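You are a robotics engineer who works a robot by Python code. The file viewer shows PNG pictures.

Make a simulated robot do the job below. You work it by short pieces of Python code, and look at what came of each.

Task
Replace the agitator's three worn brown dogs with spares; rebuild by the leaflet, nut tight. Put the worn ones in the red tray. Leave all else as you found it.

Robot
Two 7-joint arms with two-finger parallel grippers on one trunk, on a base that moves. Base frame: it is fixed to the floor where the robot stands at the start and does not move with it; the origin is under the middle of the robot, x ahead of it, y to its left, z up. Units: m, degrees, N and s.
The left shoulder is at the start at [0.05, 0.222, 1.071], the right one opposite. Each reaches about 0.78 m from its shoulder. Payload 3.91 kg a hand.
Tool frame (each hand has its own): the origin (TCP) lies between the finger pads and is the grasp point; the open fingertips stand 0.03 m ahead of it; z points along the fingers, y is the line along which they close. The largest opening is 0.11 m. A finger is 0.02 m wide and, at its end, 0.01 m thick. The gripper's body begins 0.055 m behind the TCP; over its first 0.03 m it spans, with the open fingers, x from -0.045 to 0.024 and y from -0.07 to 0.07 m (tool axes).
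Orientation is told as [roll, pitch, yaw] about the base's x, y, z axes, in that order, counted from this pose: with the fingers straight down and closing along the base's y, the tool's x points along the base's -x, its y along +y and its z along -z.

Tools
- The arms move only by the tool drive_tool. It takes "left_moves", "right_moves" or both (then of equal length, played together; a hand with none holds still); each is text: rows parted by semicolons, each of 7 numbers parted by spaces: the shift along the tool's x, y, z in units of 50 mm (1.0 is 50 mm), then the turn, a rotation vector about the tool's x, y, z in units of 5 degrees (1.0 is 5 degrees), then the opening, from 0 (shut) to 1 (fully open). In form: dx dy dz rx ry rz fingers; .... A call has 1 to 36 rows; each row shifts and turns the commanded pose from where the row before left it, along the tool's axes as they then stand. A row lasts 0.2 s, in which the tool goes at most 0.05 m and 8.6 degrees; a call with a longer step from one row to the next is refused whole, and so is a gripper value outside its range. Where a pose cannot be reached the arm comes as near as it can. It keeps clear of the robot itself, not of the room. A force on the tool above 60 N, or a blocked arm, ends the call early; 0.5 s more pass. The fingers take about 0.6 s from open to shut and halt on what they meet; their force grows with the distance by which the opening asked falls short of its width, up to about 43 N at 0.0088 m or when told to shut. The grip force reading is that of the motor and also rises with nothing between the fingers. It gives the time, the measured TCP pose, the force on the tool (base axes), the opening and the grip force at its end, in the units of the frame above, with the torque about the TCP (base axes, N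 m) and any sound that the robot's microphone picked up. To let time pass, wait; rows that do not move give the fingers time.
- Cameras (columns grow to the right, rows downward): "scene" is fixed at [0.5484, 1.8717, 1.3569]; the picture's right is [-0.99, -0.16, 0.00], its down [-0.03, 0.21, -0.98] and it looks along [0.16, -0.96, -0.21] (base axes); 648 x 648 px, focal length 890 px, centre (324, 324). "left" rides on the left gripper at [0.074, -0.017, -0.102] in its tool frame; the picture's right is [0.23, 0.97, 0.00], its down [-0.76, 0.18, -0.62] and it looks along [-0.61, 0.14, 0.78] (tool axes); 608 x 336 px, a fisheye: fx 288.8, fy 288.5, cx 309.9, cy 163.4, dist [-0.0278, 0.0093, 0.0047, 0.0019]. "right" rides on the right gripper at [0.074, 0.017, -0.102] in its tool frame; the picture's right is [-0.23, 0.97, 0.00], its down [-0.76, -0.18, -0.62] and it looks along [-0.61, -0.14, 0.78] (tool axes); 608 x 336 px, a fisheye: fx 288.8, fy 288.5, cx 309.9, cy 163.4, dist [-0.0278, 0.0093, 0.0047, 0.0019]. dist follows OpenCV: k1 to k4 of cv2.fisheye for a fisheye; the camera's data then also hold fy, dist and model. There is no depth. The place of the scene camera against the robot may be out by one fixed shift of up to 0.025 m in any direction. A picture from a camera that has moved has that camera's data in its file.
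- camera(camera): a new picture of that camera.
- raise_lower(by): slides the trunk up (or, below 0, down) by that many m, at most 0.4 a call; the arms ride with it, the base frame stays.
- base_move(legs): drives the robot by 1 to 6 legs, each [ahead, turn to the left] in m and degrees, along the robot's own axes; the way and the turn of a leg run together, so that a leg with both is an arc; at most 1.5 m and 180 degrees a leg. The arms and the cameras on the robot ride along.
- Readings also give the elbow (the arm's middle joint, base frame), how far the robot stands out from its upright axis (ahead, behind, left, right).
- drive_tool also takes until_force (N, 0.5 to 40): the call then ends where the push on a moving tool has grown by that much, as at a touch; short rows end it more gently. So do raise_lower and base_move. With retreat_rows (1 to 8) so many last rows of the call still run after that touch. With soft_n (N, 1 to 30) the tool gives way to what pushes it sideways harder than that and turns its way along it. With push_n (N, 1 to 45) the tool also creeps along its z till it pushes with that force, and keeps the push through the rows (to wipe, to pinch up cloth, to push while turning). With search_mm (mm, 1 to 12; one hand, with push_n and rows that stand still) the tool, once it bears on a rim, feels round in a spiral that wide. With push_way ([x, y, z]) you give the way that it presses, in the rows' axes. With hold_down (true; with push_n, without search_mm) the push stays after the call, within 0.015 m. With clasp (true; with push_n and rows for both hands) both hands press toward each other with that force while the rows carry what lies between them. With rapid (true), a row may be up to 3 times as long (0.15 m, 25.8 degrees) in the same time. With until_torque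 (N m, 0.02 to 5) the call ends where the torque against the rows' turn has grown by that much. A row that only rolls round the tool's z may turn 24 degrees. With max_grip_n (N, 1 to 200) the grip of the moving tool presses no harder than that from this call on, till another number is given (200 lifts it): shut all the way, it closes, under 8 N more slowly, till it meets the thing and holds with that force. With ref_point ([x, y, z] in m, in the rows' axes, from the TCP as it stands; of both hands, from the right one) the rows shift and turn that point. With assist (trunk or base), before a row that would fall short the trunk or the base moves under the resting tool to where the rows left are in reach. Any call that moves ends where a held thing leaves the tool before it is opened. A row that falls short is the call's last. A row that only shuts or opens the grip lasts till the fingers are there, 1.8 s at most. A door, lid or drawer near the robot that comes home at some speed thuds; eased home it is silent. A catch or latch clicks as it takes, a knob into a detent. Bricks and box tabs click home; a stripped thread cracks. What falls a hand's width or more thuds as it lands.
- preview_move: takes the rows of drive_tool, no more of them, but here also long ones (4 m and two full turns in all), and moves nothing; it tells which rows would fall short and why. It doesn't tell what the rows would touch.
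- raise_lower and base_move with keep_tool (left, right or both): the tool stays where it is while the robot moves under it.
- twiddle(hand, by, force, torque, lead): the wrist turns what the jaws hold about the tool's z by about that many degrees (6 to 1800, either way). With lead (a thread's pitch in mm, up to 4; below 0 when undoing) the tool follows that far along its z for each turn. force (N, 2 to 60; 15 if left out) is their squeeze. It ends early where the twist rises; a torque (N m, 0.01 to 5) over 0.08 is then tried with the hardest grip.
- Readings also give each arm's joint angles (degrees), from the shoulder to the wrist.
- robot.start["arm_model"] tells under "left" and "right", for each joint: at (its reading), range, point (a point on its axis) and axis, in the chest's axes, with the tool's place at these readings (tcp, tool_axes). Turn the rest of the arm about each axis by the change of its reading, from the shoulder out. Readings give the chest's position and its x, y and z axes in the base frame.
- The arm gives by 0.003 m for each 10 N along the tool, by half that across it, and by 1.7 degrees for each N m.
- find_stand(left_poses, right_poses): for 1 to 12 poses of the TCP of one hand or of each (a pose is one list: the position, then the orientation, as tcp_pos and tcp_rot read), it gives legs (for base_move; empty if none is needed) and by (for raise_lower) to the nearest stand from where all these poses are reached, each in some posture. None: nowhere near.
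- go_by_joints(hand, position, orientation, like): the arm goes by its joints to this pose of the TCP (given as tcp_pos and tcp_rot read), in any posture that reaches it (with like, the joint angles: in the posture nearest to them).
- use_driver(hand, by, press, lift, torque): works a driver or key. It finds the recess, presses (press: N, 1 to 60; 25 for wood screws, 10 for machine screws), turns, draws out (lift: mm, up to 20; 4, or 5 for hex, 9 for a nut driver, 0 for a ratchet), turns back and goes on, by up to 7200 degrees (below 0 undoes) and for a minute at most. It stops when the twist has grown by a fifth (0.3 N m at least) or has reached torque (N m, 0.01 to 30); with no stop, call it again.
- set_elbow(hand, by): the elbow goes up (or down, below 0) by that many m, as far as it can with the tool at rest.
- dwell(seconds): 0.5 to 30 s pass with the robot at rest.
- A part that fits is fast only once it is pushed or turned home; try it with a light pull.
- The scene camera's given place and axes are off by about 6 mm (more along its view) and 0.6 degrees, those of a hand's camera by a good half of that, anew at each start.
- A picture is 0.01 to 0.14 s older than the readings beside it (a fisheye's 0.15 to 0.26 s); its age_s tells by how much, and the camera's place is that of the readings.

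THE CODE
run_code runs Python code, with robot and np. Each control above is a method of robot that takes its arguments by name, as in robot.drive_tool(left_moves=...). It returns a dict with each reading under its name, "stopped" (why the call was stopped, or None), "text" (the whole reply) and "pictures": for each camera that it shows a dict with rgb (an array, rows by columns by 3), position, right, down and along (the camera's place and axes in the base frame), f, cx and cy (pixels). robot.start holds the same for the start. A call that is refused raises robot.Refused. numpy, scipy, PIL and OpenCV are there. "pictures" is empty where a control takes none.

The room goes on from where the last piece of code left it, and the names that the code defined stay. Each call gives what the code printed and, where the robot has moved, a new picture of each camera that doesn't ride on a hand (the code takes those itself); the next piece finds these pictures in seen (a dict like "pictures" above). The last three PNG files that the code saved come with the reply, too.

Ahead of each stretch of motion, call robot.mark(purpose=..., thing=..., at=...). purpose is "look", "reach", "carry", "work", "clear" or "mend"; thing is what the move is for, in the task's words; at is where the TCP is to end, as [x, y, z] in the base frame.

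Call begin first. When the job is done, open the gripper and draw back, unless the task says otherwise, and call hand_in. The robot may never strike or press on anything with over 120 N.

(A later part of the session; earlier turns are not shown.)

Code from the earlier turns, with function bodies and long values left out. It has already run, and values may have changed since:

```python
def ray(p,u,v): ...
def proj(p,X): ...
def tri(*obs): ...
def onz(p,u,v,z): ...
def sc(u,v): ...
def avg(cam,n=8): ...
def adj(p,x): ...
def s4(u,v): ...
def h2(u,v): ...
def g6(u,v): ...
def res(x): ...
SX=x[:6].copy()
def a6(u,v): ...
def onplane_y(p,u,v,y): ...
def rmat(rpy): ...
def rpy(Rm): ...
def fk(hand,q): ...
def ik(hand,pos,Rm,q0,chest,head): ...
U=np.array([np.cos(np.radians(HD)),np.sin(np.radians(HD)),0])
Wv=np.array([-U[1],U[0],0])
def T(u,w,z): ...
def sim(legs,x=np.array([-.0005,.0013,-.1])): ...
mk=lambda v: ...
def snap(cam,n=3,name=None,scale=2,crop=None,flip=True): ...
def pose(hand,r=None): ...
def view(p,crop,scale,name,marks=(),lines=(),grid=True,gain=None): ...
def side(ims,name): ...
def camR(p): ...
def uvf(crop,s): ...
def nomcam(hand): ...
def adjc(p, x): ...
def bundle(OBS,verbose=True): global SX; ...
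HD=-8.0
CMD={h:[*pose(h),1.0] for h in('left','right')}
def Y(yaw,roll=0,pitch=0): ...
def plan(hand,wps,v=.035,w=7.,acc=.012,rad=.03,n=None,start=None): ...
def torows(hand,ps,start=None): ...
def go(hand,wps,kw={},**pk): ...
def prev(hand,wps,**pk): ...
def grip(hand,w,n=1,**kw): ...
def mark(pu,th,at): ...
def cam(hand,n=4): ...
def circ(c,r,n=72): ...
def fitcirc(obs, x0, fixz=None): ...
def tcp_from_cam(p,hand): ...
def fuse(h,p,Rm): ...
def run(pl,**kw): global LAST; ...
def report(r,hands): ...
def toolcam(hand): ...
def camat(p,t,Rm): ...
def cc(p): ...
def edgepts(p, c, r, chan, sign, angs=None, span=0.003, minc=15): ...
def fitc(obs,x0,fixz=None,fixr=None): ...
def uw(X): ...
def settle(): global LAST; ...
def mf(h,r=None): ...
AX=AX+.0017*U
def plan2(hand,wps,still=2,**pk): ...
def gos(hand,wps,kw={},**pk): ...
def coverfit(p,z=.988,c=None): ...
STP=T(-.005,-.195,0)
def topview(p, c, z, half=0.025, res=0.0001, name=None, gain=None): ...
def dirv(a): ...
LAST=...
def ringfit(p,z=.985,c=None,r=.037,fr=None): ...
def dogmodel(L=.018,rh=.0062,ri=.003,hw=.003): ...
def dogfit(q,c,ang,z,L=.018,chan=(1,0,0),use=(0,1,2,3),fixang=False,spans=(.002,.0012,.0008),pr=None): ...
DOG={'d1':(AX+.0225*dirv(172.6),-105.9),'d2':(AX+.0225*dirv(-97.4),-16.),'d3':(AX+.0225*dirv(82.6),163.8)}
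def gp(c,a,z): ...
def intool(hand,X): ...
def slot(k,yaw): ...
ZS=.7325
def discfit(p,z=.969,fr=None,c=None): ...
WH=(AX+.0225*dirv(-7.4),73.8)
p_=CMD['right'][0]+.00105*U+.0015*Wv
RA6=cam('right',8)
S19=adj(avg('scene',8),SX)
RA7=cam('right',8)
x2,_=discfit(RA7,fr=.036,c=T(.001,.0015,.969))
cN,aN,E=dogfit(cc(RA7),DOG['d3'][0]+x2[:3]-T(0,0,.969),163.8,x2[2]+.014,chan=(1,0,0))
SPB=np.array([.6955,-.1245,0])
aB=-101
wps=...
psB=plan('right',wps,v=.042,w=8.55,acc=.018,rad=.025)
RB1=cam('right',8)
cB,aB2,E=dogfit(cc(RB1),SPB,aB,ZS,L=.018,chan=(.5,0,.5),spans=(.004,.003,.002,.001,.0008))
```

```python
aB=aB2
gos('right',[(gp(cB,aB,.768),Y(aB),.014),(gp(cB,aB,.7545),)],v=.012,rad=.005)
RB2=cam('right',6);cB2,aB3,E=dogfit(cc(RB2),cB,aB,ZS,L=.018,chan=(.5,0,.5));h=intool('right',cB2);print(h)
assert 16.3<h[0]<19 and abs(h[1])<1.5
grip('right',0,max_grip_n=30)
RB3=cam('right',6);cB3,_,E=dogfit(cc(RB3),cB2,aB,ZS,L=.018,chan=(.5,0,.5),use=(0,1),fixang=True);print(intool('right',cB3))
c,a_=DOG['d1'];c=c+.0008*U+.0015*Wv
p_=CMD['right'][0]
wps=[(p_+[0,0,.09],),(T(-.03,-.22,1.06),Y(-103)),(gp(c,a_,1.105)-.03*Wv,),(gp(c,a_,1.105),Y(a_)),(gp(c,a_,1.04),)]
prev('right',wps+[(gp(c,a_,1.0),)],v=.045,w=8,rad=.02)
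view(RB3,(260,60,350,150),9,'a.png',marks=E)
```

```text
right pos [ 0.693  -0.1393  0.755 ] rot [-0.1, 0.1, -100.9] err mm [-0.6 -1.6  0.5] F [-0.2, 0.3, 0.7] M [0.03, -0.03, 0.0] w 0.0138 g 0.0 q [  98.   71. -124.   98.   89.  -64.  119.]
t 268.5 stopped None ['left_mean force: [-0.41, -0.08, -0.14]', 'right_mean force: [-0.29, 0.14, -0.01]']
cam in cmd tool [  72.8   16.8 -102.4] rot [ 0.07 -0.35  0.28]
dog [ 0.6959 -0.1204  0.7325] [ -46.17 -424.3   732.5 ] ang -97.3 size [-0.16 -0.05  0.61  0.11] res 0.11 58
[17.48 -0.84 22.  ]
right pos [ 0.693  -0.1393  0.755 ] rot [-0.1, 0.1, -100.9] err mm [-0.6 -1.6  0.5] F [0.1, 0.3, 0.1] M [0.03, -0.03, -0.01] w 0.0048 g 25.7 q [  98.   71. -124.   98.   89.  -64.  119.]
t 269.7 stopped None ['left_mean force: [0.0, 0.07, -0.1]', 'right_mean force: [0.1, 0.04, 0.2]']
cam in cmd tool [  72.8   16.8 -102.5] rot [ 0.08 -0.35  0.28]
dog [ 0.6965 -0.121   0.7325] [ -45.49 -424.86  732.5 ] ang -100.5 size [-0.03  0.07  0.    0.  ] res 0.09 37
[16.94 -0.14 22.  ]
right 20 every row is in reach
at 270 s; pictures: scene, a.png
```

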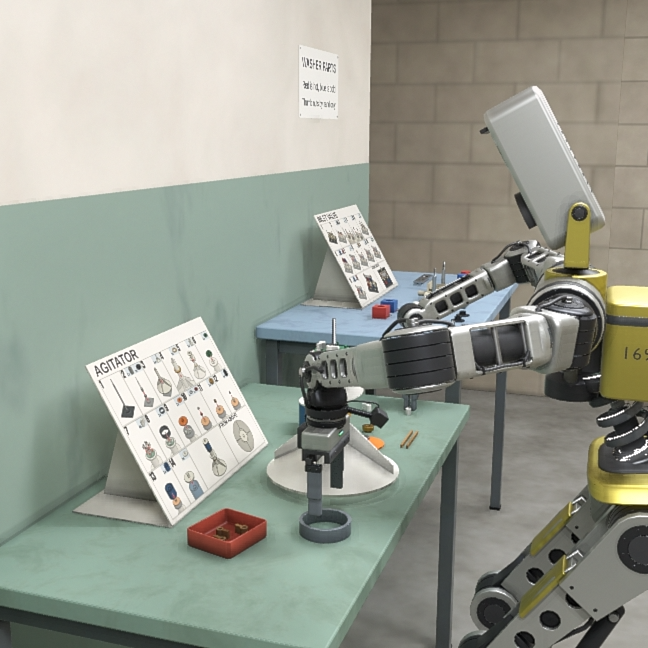

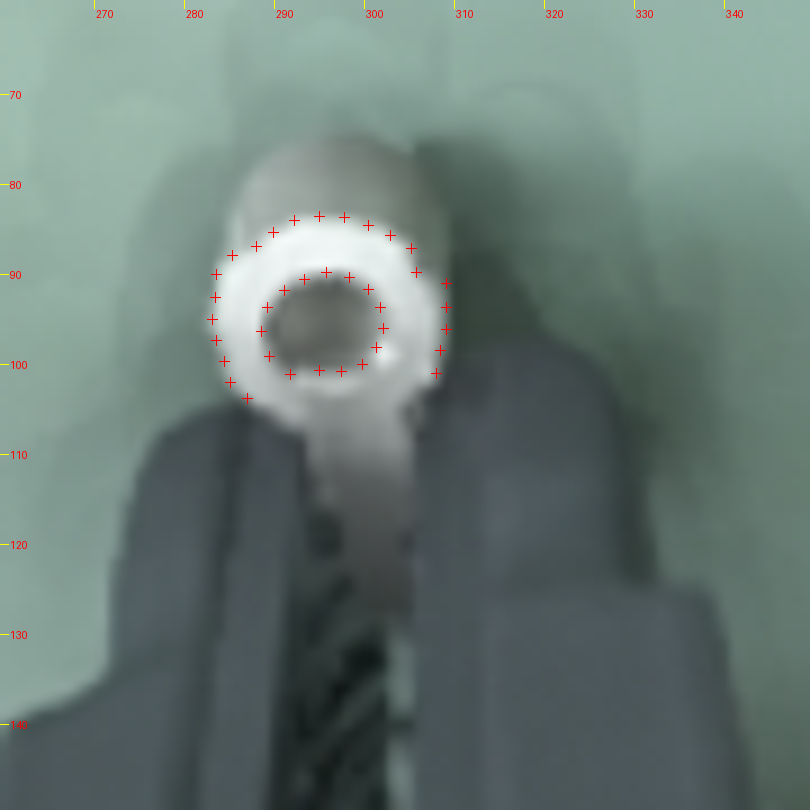

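```python
mark('carry','spare dog',gp(c,a_,1.0055))
gos('right',wps,v=.045,w=8,rad=.02)
def align(p,key,hx):
    q=cc(p);t,Rm=CMD['right'][:2]
    x,e_=discfit(p,c=T(.001,.0015,.969));x2,_=discfit(p,fr=.036,c=T(.001,.0015,.969))
    hh,_,E2=dogfit(q,t-hx*dirv(DOG[key][1]),DOG[key][1],t[2]-.022,use=(1,),fixang=True,pr='hole')
    rel=(DOG[key][0]-AX)/.0225*.0227
    pin=(x[:3]+x2[:3])/2+rel
    print('hole',intool('right',hh),'pin',intool('right',x[:3]+rel),intool('right',x2[:3]+rel))
    dl=(pin-hh)*[1,1,0];print('corr mm',dl*1000)
    return dl,pin,e_+E2+[proj(q,pin*[1,1,0]+[0,0,.979])]
RB4=cam('right',10)
dl,pin,mk_=align(RB4,'d1',.017)
view(RB4,(260,0,400,125),8,'a.png',marks=mk_)
```

```text
right pos [0.781  0.2779 1.0407] rot [0.3, -0.1, -106.1] err mm [ 2.1 -1.8  0.7] F [-0.3, 0.2, -0.2] M [0.0, -0.03, 0.0] w 0.0048 g 25.9 q [ 120.    7. -100.   77.  120.  -91.  166.]
t 274.0 stopped None ['left_mean force: [0.27, 0.45, 0.17]', 'right_mean force: [-0.3, 0.04, -0.23]']
cam in cmd tool [  72.9   17.9 -103.4] rot [-0.13  0.08  0.29]
disc [ -0.98   2.66 969.  ] r 35.81 0.06 49
disc [ -1.     2.4  968.09] r 36.00 0.06 49
hole [0.7831 0.296  1.018 ] [ -22.26    0.43 1018.  ] ang -105.9 size [-0.   -0.02  0.    0.  ] res 0.16 15
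hole [16.83 -0.49 22.  ] pin [18.4  -2.11 71.  ] [18.14 -2.1  71.91]
corr mm [-1.1631  1.8261 -0.    ]
at 274 s; pictures: scene, a.png
```

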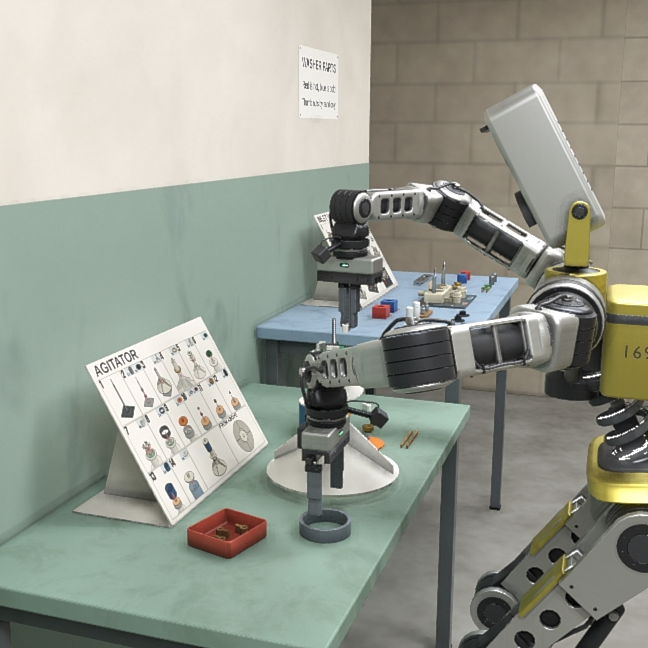

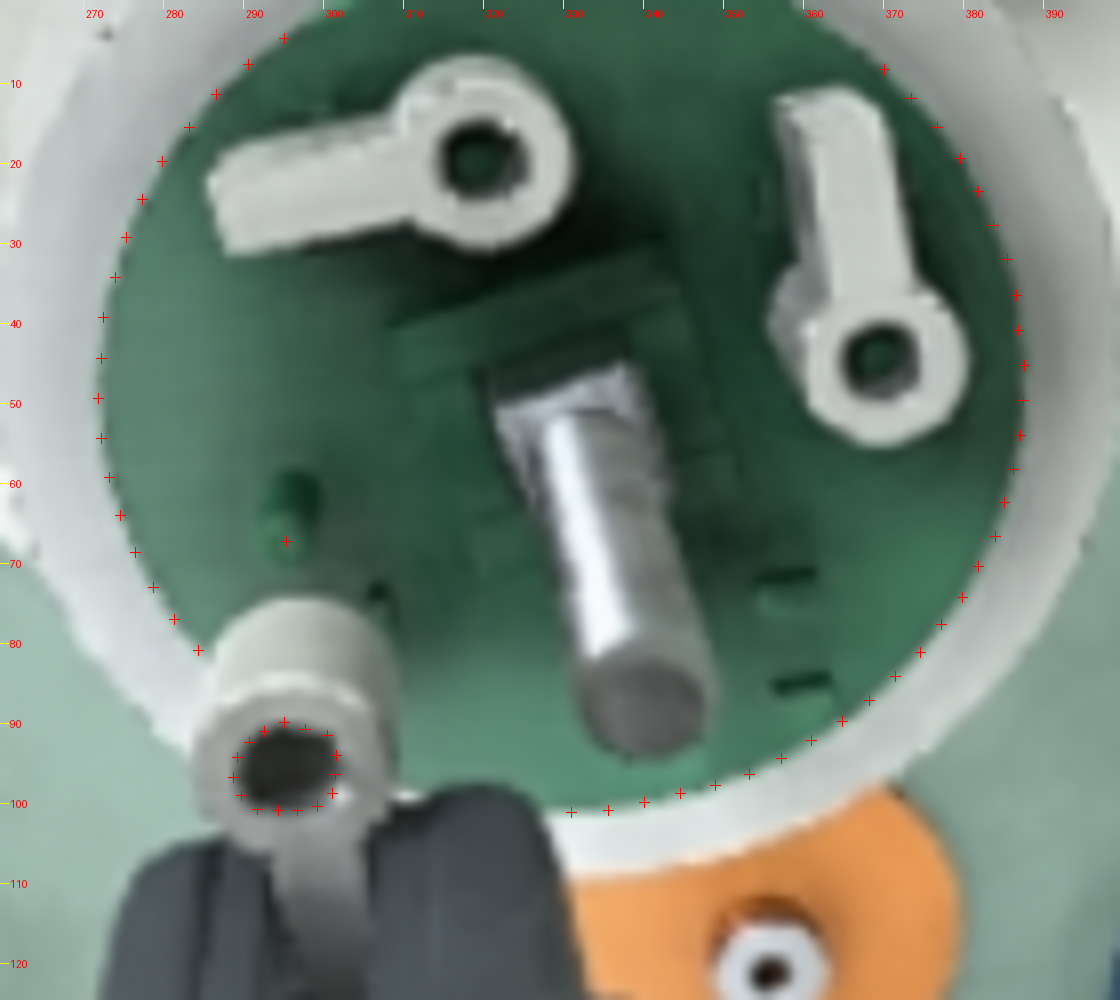

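```python
p_=(CMD['right'][0]+dl)*[1,1,0]
gos('right',[(p_+[0,0,1.022],)],v=.008)
RB5=cam('right',8);dl,pin,mk_=align(RB5,'d1',.017)
assert np.linalg.norm(dl)<.0012
p_=p_+dl
mark('work','spare dog',p_+[0,0,1.004])
r=go('right',[(p_+[0,0,1.018],),(p_+[0,0,.999],)],v=.002,rad=.001,kw=dict(until_force=3))
RB6=cam('right',8);S20=adj(avg('scene',8),SX)
x2,_=discfit(RB6,fr=.036,c=T(0,.002,.969));print('disc in tool',intool('right',x2[:3]))
side([view(RB6,(260,10,400,135),7,None),view(S20,(300,305,370,370),12,None)],'a.png')
```

```text
right pos [0.7788 0.2796 1.0223] rot [0.3, -0.1, -106.0] err mm [ 1.  -1.9  0.3] F [-0.1, -1.1, 0.0] M [-0.03, -0.01, 0.01] w 0.0048 g 25.7 q [ 118.    7. -101.   80.  119.  -89.  168.]
t 275.1 stopped None ['left_mean force: [0.02, -0.02, -0.11]', 'right_mean force: [0.75, 0.07, -0.48]']
cam in cmd tool [  72.    17.8 -101.5] rot [-0.04  0.15  0.33]
disc [ -0.88   2.73 969.  ] r 35.81 0.11 53
disc [ -0.9    2.46 968.18] r 36.00 0.11 53
hole [0.7821 0.2978 1.    ] [ -23.54    2.1  1000.  ] ang -105.9 size [ 0.   -0.08  0.    0.  ] res 0.09 15
hole [16.89 -0.35 22.  ] pin [17.04 -0.4  53.  ] [16.77 -0.39 53.82]
corr mm [-0.0432  0.0303 -0.    ]
right pos [0.7784 0.2801 1.0061] rot [0.3, -0.1, -106.0] err mm [ 0.7 -1.4  0. ] F [-0.6, 0.6, 1.1] M [0.05, 0.01, 0.01] w 0.0048 g 26.3 q [ 117.    7. -102.   81.  117.  -87.  169.]
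t 277.9 stopped stopped in row 12 (right hand): the force on the tool changed by as much as was asked; the commanded pose now lies on the row's line, as far along as the tool got []
cam in cmd tool [  71.9   16.8 -100.6] rot [-0.02  0.18  0.25]
disc [ -0.65   1.66 969.53] r 36.00 0.1 50
disc in tool [19.34 22.47 36.57]
at 278 s; pictures: scene, a.png
```

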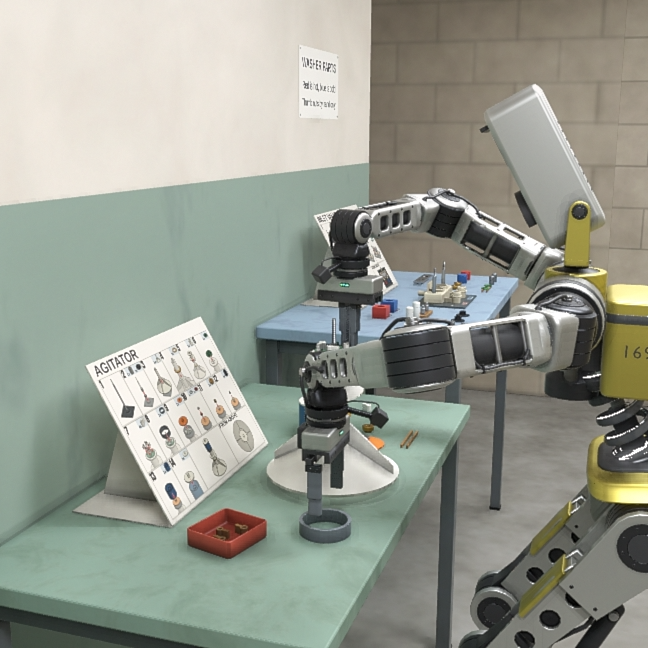

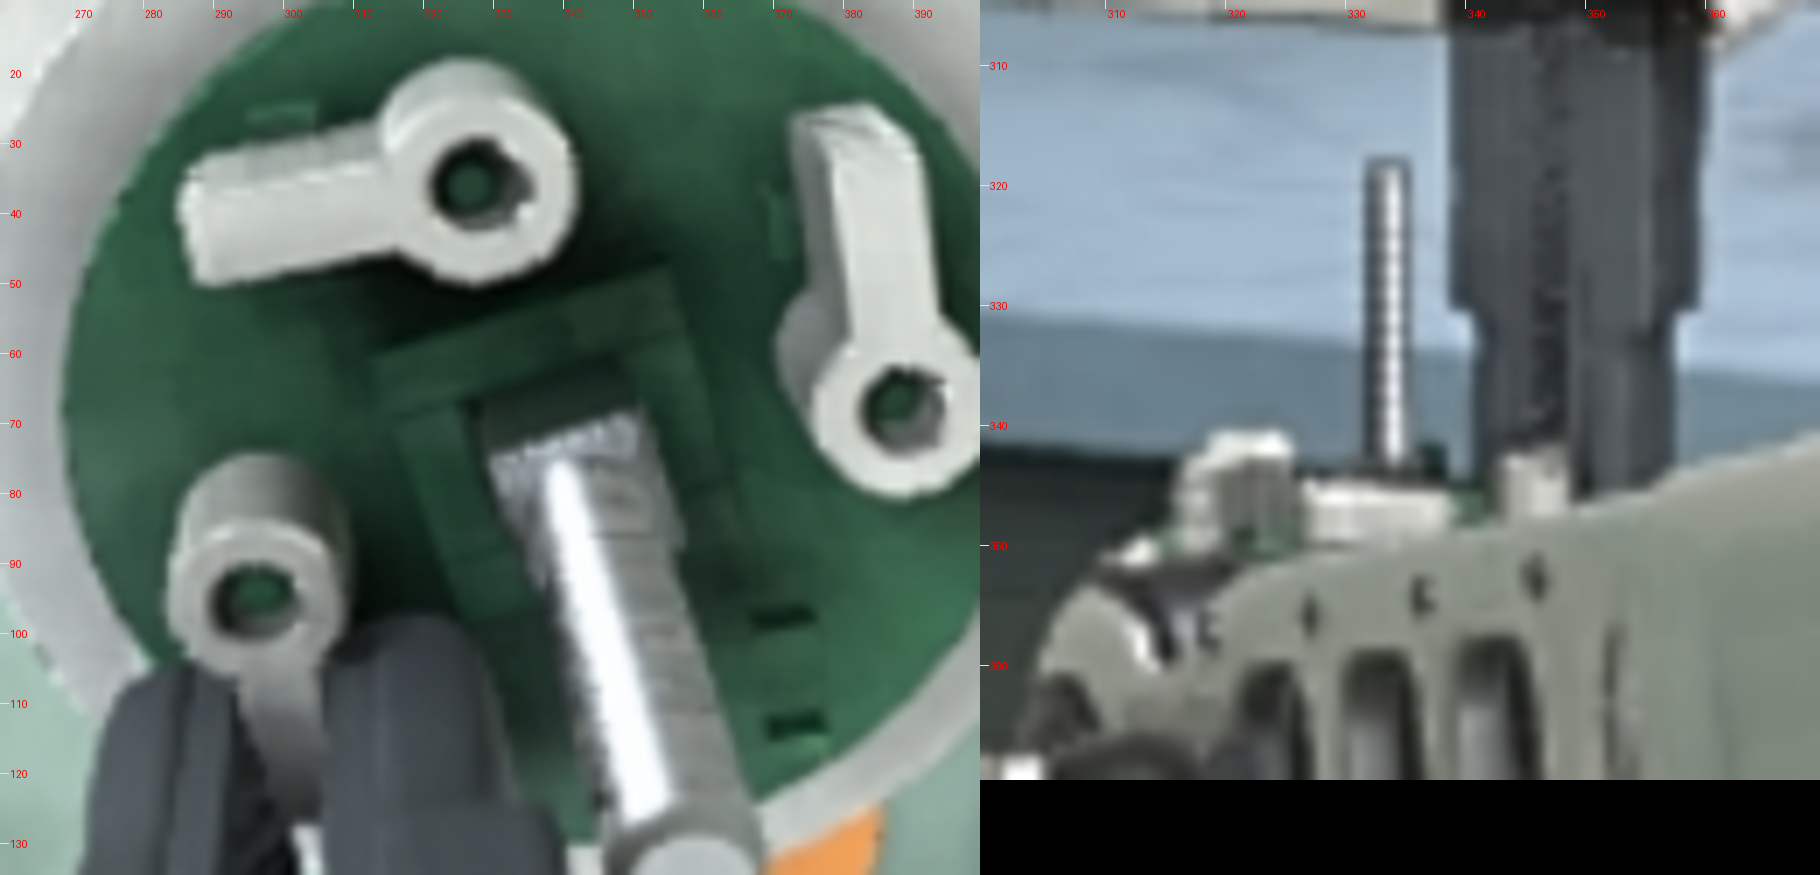

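```python
mark('clear','spare dog',p_+[0,0,1.09])
grip('right',.013)
gos('right',[(p_+[0,0,1.03],)],v=.01)
RB7=cam('right',8);x2,_=discfit(RB7,fr=.036,c=T(0,.002,.969))
cN,aN,E=dogfit(cc(RB7),DOG['d1'][0]+x2[:3]-T(0,0,.969),-105.9,x2[2]+.014,chan=(1,0,0));print('rel to disc',(cN-x2[:3])*1000,DOG['d1'][0]-AX)
im1=view(RB7,(260,0,400,125),7,None,marks=E)
SPC=np.array([.792,-.1355,0]);aC=-34
mark('reach','spare dog',gp(SPC,aC,.755))
gos('right',[(p_+[0,0,1.105],),(T(0,-.17,1.08),Y(-85)),(T(.05,-.40,.96),Y(-45)),(gp(SPC,aC,.85),Y(aC)),(gp(SPC,aC,.78),Y(aC),.016)],v=.045,w=8,rad=.025)
RC1=cam('right',8)
cC,aC2,E=dogfit(cc(RC1),SPC,aC,ZS,L=.018,chan=(.5,0,.5),spans=(.004,.003,.002,.001,.0008));print(intool('right',cC))
side([im1,view(RC1,(260,40,350,130),9,None,marks=E)],'a.png')
```

```text
right pos [0.7784 0.2801 1.006 ] rot [0.3, -0.1, -106.0] err mm [ 0.7 -1.4 -0.1] F [-0.4, -0.4, -0.3] M [0.03, 0.03, 0.0] w 0.0129 g 0.0 q [ 117.    7. -102.   81.  117.  -87.  169.]
t 278.5 stopped None ['left_mean force: [-0.02, -0.03, -0.07]', 'right_mean force: [0.08, -0.15, 0.45]']
right pos [0.777  0.2795 1.0297] rot [0.3, -0.1, -106.0] err mm [-0.7 -2.  -0.3] F [0.2, -0.1, -0.2] M [0.0, -0.03, -0.03] w 0.0129 g 0.0 q [ 118.    7. -100.   79.  119.  -90.  168.]
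t 279.6 stopped None ['left_mean force: [-0.01, 0.3, 0.31]', 'right_mean force: [-0.05, 0.06, 0.22]']
cam in cmd tool [  71.6   17.6 -100.5] rot [-0.02  0.13  0.25]
disc [ -0.81   2.   969.95] r 36.00 0.08 54
dog [0.782  0.2978 0.9839] [-23.63   2.03 983.95] ang -106.2 size [ 0.06  0.07 -0.1   0.  ] res 0.09 53
rel to disc [-22.558    3.4402  14.    ] [-0.0223  0.0029  0.    ]
right pos [ 0.8065 -0.1474  0.7813] rot [-0.1, 0.0, -34.1] err mm [-0.  -2.1  1.3] F [0.8, -0.7, -0.1] M [-0.04, 0.01, 0.01] w 0.0159 g 0.1 q [  86.   53. -104.   68.   94.  -73.   41.]
t 284.2 stopped None ['left_mean force: [0.07, 0.18, 0.01]', 'right_mean force: [0.02, -0.34, -0.41]']
cam in cmd tool [  73.5   15.1 -101.9] rot [-0.03 -0.16  0.01]
dog [ 0.7897 -0.134   0.7325] [  48.62 -423.72  732.5 ] ang -33.0 size [-0.03  0.03  0.02  0.32] res 0.07 60
[20.23 -0.01 47.5 ]
at 284 s; pictures: scene, a.png
```

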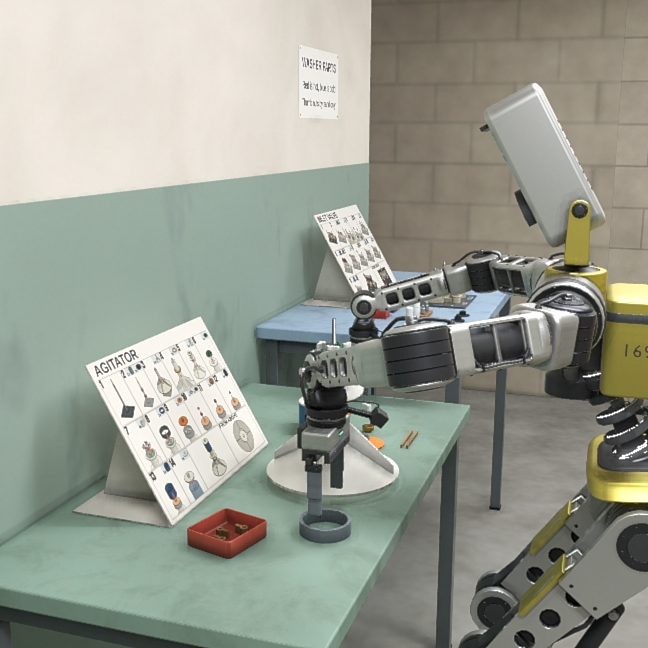

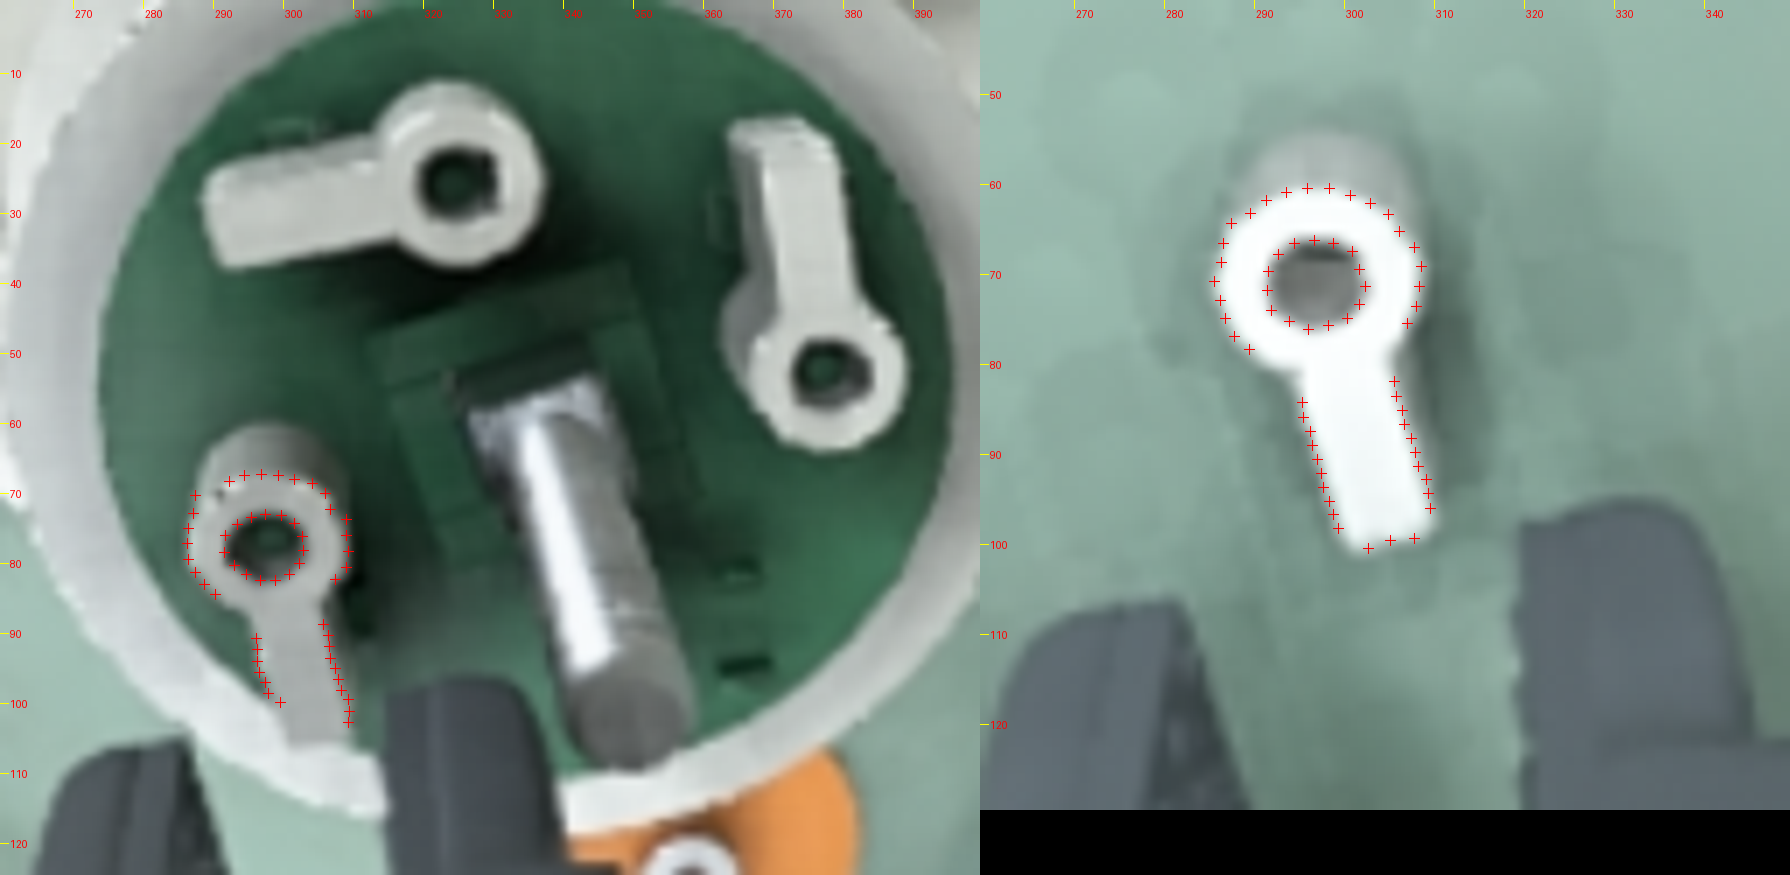

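```python
aC=aC2
gos('right',[(gp(cC,aC,.768),Y(aC),.014),(gp(cC,aC,.7545),)],v=.012,rad=.005)
RC2=cam('right',6);cC2,aC3,E=dogfit(cc(RC2),cC,aC,ZS,L=.018,chan=(.5,0,.5));h=intool('right',cC2);print(h)
assert 16.3<h[0]<19 and abs(h[1])<1.5
grip('right',0,max_grip_n=30)
RC3=cam('right',6);cC3,_,E=dogfit(cc(RC3),cC2,aC,ZS,L=.018,chan=(.5,0,.5),use=(0,1),fixang=True);h=intool('right',cC3);print(h)
assert .0035<LAST['right_gripper_width']<.0065
c,a_=DOG['d2'];c=c+.0015*Wv
p_=CMD['right'][0]
wps=[(p_+[0,0,.10],),(T(.02,-.24,1.06),Y(-22)),(gp(c,a_,1.105)-.03*Wv,),(gp(c,a_,1.105),Y(a_)),(gp(c,a_,1.04),)]
mark('carry','spare dog',gp(c,a_,1.0055))
gos('right',wps,v=.045,w=8,rad=.02)
RC4=cam('right',10)
dl,pin,mk_=align(RC4,'d2',h[0]/1000)
view(RC4,(260,0,400,125),8,'a.png',marks=mk_)
```

```text
right pos [ 0.8034 -0.1465  0.7564] rot [-0.1, -0.2, -33.2] err mm [-1.  -3.   1.9] F [0.3, -0.3, 0.5] M [0.03, 0.01, 0.01] w 0.0137 g 0.0 q [  84.   52. -107.   67.   95.  -69.   40.]
t 285.3 stopped None ['left_mean force: [-0.18, -0.07, -0.17]', 'right_mean force: [0.19, -0.47, -0.11]']
cam in cmd tool [  73.8   16.2 -101.1] rot [-0.03 -0.38  0.36]
dog [ 0.79   -0.1335  0.7325] [  48.83 -423.23  732.5 ] ang -33.6 size [-0.01 -0.02 -0.11  0.19] res 0.10 60
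[17.51  0.54 22.  ]
right pos [ 0.8034 -0.1465  0.7564] rot [-0.1, -0.2, -33.2] err mm [-1.  -3.   1.9] F [0.9, 0.0, 0.0] M [0.01, 0.0, 0.03] w 0.005 g 42.8 q [  84.   52. -107.   67.   95.  -69.   40.]
t 286.1 stopped None ['left_mean force: [-0.14, -0.39, -0.09]', 'right_mean force: [0.14, 0.14, -0.39]']
cam in cmd tool [  73.9   16.1 -101.1] rot [-0.03 -0.38  0.36]
dog [ 0.7897 -0.1343  0.7325] [  48.59 -424.02  732.5 ] ang -33.0 size [ 0.01 -0.02  0.    0.  ] res 0.08 37
[17.4  -0.28 22.  ]
right pos [0.8201 0.2654 1.0391] rot [0.0, -0.3, -16.4] err mm [ 0.9 -1.2 -0.9] F [-0.7, 0.5, -0.4] M [0.03, 0.0, 0.02] w 0.0048 g 26.2 q [113.   5. -94.  66. 112. -97.  71.]
t 290.5 stopped None ['left_mean force: [0.14, -0.03, 0.11]', 'right_mean force: [0.2, -0.17, -0.17]']
cam in cmd tool [  73.4   16.8 -100. ] rot [-0.33 -0.28  0.34]
disc [ -1.33   0.63 969.  ] r 36.09 0.09 42
disc [ -1.46   0.64 969.45] r 36.00 0.09 42
hole [0.8024 0.2712 1.018 ] [   0.58  -21.23 1018.  ] ang -16.0 size [-0.   -0.02  0.    0.  ] res 0.05 15
hole [17.36 -0.22 22.  ] pin [18.68 -1.24 71.  ] [18.81 -1.24 70.55]
corr mm [-1.6064 -0.5944 -0.    ]
at 291 s; pictures: scene, a.png
```

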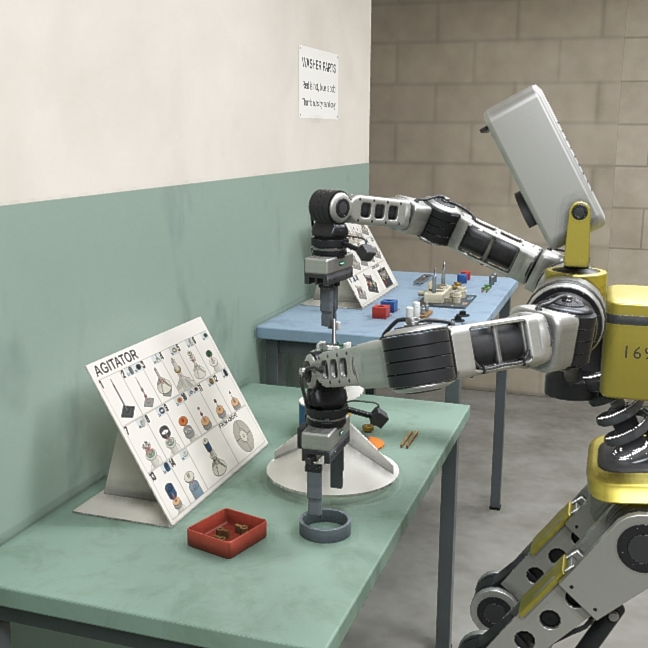

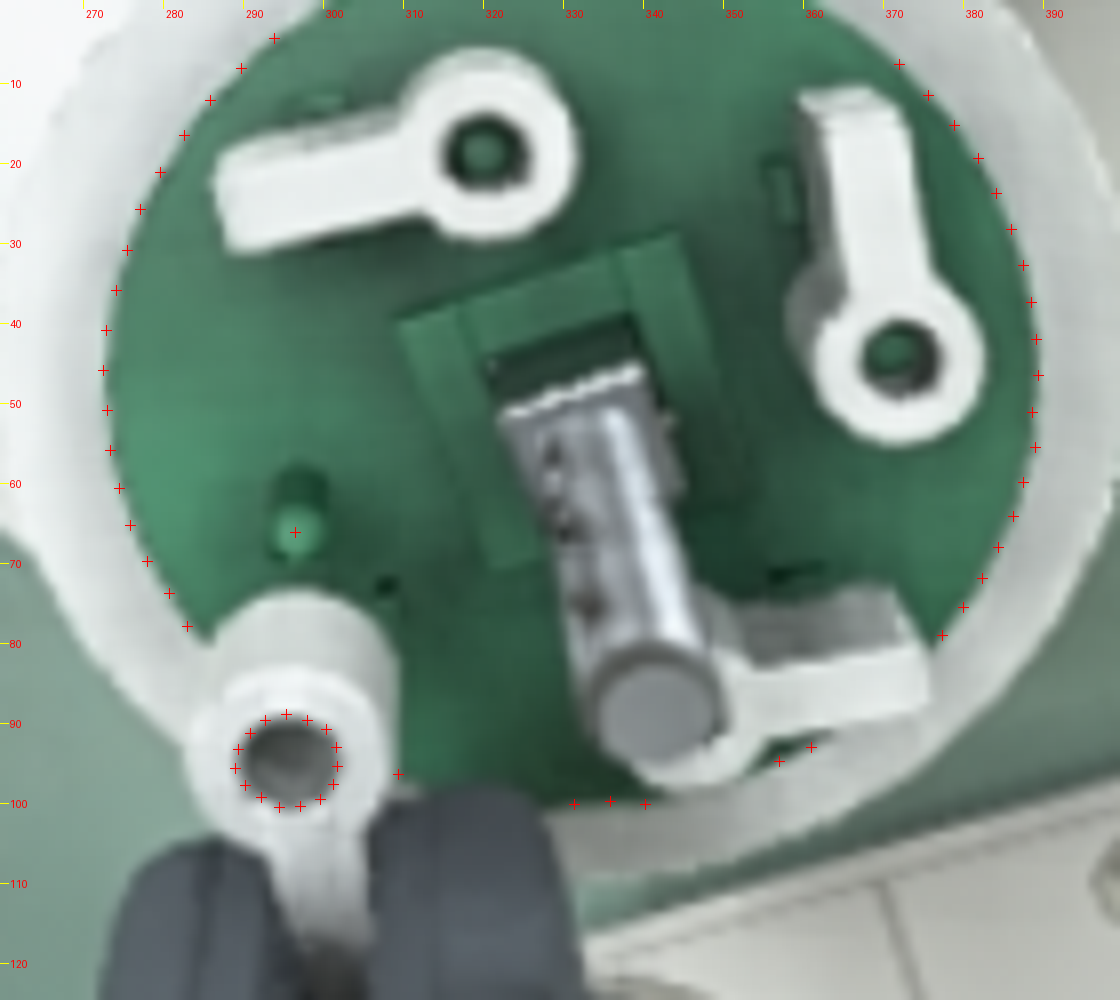

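```python
p_=(CMD['right'][0]+dl)*[1,1,0]
gos('right',[(p_+[0,0,1.022],)],v=.008)
RC5=cam('right',8);dl,pin,mk_=align(RC5,'d2',.0174)
assert np.linalg.norm(dl)<.0012
p_=p_+dl
mark('work','spare dog',p_+[0,0,1.005])
r=go('right',[(p_+[0,0,1.018],),(p_+[0,0,.999],)],v=.002,rad=.001,kw=dict(until_force=3))
RC6=cam('right',8);S21=adj(avg('scene',8),SX)
x2,_=discfit(RC6,fr=.036,c=T(-.001,.001,.969));print('disc in tool',intool('right',x2[:3]))
side([view(RC6,(260,10,400,135),7,None),view(S21,(300,305,370,370),12,None)],'a.png')
```

```text
right pos [0.818  0.2652 1.0216] rot [0.0, -0.3, -16.4] err mm [ 0.4 -0.8 -0.4] F [-0.2, -0.5, 0.5] M [0.02, 0.0, 0.0] w 0.0048 g 26.4 q [112.   6. -95.  69. 111. -95.  72.]
t 291.6 stopped None ['left_mean force: [-0.09, -0.06, 0.49]', 'right_mean force: [-0.07, -0.53, -0.03]']
cam in cmd tool [  74.4   16.2 -100.1] rot [-0.22 -0.37  0.19]
disc [ -0.35   1.36 969.  ] r 36.03 0.1 49
disc [ -0.39   1.36 969.12] r 36.00 0.1 49
hole [0.8008 0.2706 1.    ] [  -0.93  -22.07 1000.  ] ang -16.0 size [-0.   -0.02  0.    0.  ] res 0.05 15
hole [17.37 -0.23 22.  ] pin [16.42  0.63 53.  ] [16.46  0.63 52.88]
corr mm [ 1.1268  0.5713 -0.    ]
Traceback (most recent call last):
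  File "code61", line 5, in <module>
    assert np.linalg.norm(dl)<.0012
           ^^^^^^^^^^^^^^^^^^^^^^^^
AssertionError
at 292 s; pictures: scene
```

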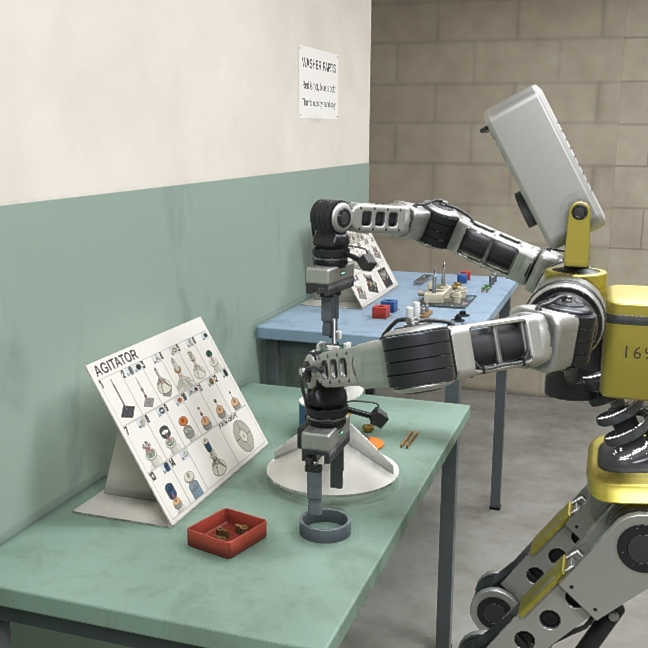

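```python
p_=p_+.85*dl
mark('work','spare dog',p_+[0,0,1.005])
r=go('right',[(p_+[0,0,1.0195],),(p_+[0,0,.999],)],v=.002,rad=.001,kw=dict(until_force=3))
RC6=cam('right',8);S21=adj(avg('scene',8),SX)
x2,_=discfit(RC6,fr=.036,c=T(-.001,.001,.969));print('disc in tool',intool('right',x2[:3]))
side([view(RC6,(260,10,400,135),7,None),view(S21,(300,305,370,370),12,None)],'a.png')
```

```text
right pos [0.8189 0.2642 1.0056] rot [0.0, -0.2, -16.4] err mm [ 0.4 -2.3  0. ] F [0.7, 0.6, 0.0] M [-0.01, 0.03, -0.02] w 0.0048 g 26.2 q [110.   6. -95.  70. 109. -94.  73.]
t 294.4 stopped stopped in row 11 (right hand): the force on the tool changed by as much as was asked; the commanded pose now lies on the row's line, as far along as the tool got []
cam in cmd tool [  74.8   16.2 -100.4] rot [-0.26 -0.34  0.36]
disc [ -0.64   0.88 969.59] r 36.00 0.08 44
disc in tool [20.83 21.83 36.01]
at 294 s; pictures: scene, a.png
```

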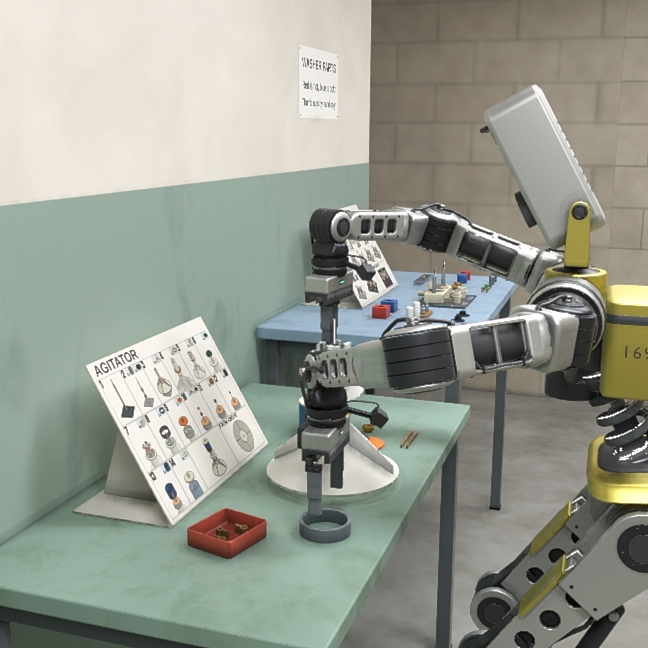

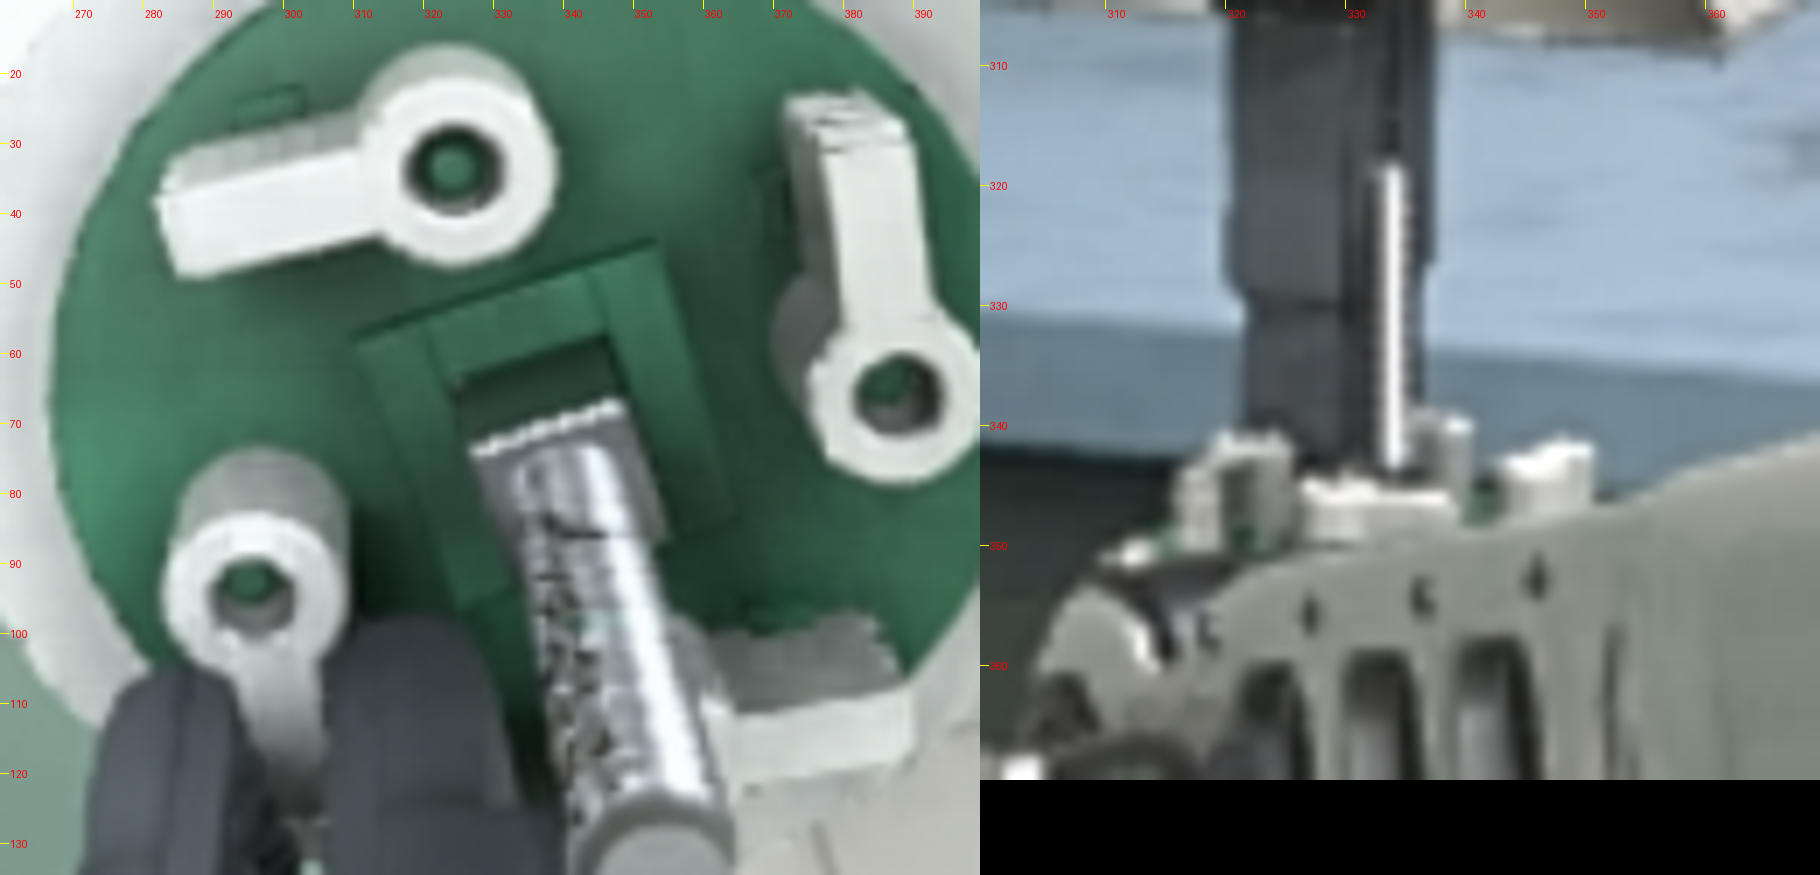

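```python
mark('clear','spare dog',p_+[0,0,1.09])
grip('right',.012)
gos('right',[(p_+[0,0,1.035],)],v=.01)
RC7=cam('right',8);x2,_=discfit(RC7,fr=.036,c=T(0,.001,.969))
EE=[]
for k,(c,a_) in list(DOG.items())+[('white',WH)]:
    cN,aN,E=dogfit(cc(RC7),c+x2[:3]-T(0,0,.969),a_,x2[2]+.014,chan=(1,0,0),pr=k);EE+=E;print('  rel to disc',(cN-x2[:3])*1000,np.linalg.norm((cN-x2[:3])[:2]))
view(RC7,(260,0,400,125),8,'a.png')
mark('reach','washer, seal and cover',STP+[0,0,.755])
gos('right',[(p_+[0,0,1.10],),(T(0,-.195,1.08),Y(HD),.03),(STP+[0,0,.80],None,.038)],v=.045,rad=.02)
R22=cam('right',6);xs,xs2=coverfit(R22,z=.7234,c=STP+[0,0,.7234])
view(R22,(240,30,370,160),7,'b.png')
```

```text
right pos [0.8189 0.2643 1.0056] rot [0.0, -0.2, -16.3] err mm [ 0.4 -2.2  0. ] F [-0.3, 0.7, -0.7] M [-0.02, -0.01, -0.01] w 0.0117 g 0.0 q [110.   6. -95.  71. 109. -94.  73.]
t 294.9 stopped None ['left_mean force: [-0.14, -0.22, -0.13]', 'right_mean force: [0.19, 0.22, 0.07]']
right pos [0.8184 0.265  1.0338] rot [0.0, -0.2, -16.3] err mm [-0.1 -1.5 -1.2] F [-0.4, 0.1, 0.5] M [-0.01, 0.01, 0.0] w 0.0117 g 0.1 q [112.   5. -93.  68. 111. -97.  72.]
t 296.2 stopped None ['left_mean force: [0.08, 0.23, 0.14]', 'right_mean force: [0.65, 0.5, 0.32]']
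cam in cmd tool [  73.8   15.8 -101.2] rot [-0.2  -0.37  0.33]
disc [ -0.59   1.36 969.3 ] r 36.00 0.08 46
d1 [0.7822 0.2971 0.9833] [-23.29   1.34 983.3 ] ang -104.5 size [ 0.   -0.01  0.03  0.59] res 0.05 59
  rel to disc [-22.4526   3.3781  14.    ] 0.02270531559746722
d2 [0.8022 0.2715 0.9833] [  0.3  -20.99 983.3 ] ang -15.7 size [ 0.08  0.06 -0.   -0.8 ] res 0.08 59
  rel to disc [ -2.4664 -22.2244  14.    ] 0.02236087331064543
d3 [0.8085 0.3163 0.9833] [ -0.15  24.28 983.3 ] ang 164.0 size [-0.04 -0.05  0.01  2.62] res 0.07 59
  rel to disc [ 3.8589 22.6032 14.    ] 0.02293024984745691
white [0.8267 0.2904 0.9833] [ 21.73   1.37 983.3 ] ang 73.3 size [ 0.4  -1.18 -0.19  1.54] res 0.09 42
  rel to disc [22.065  -3.3279 14.    ] 0.022314548036226373
right pos [0.7707 0.0987 0.8002] rot [0.1, -0.3, -8.4] err mm [-0.2 -1.5  0.2] F [0.6, 0.7, 0.9] M [-0.01, -0.02, 0.0] w 0.0378 g 0.1 q [  89.   38. -104.   99.   87.  -75.   62.]
t 299.7 stopped None ['left_mean force: [0.44, -0.08, -0.31]', 'right_mean force: [0.18, -0.14, 0.08]']
cam in cmd tool [  74.6   16.  -100.8] rot [-0.22 -0.29  0.57]
fixz [  -5.2  -195.47  723.4 ] 0.043033794744019756 0.09 65
fixr [  -4.76 -195.59  722.29] 0.09 65
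at 300 s; pictures: scene, a.png, b.png
```

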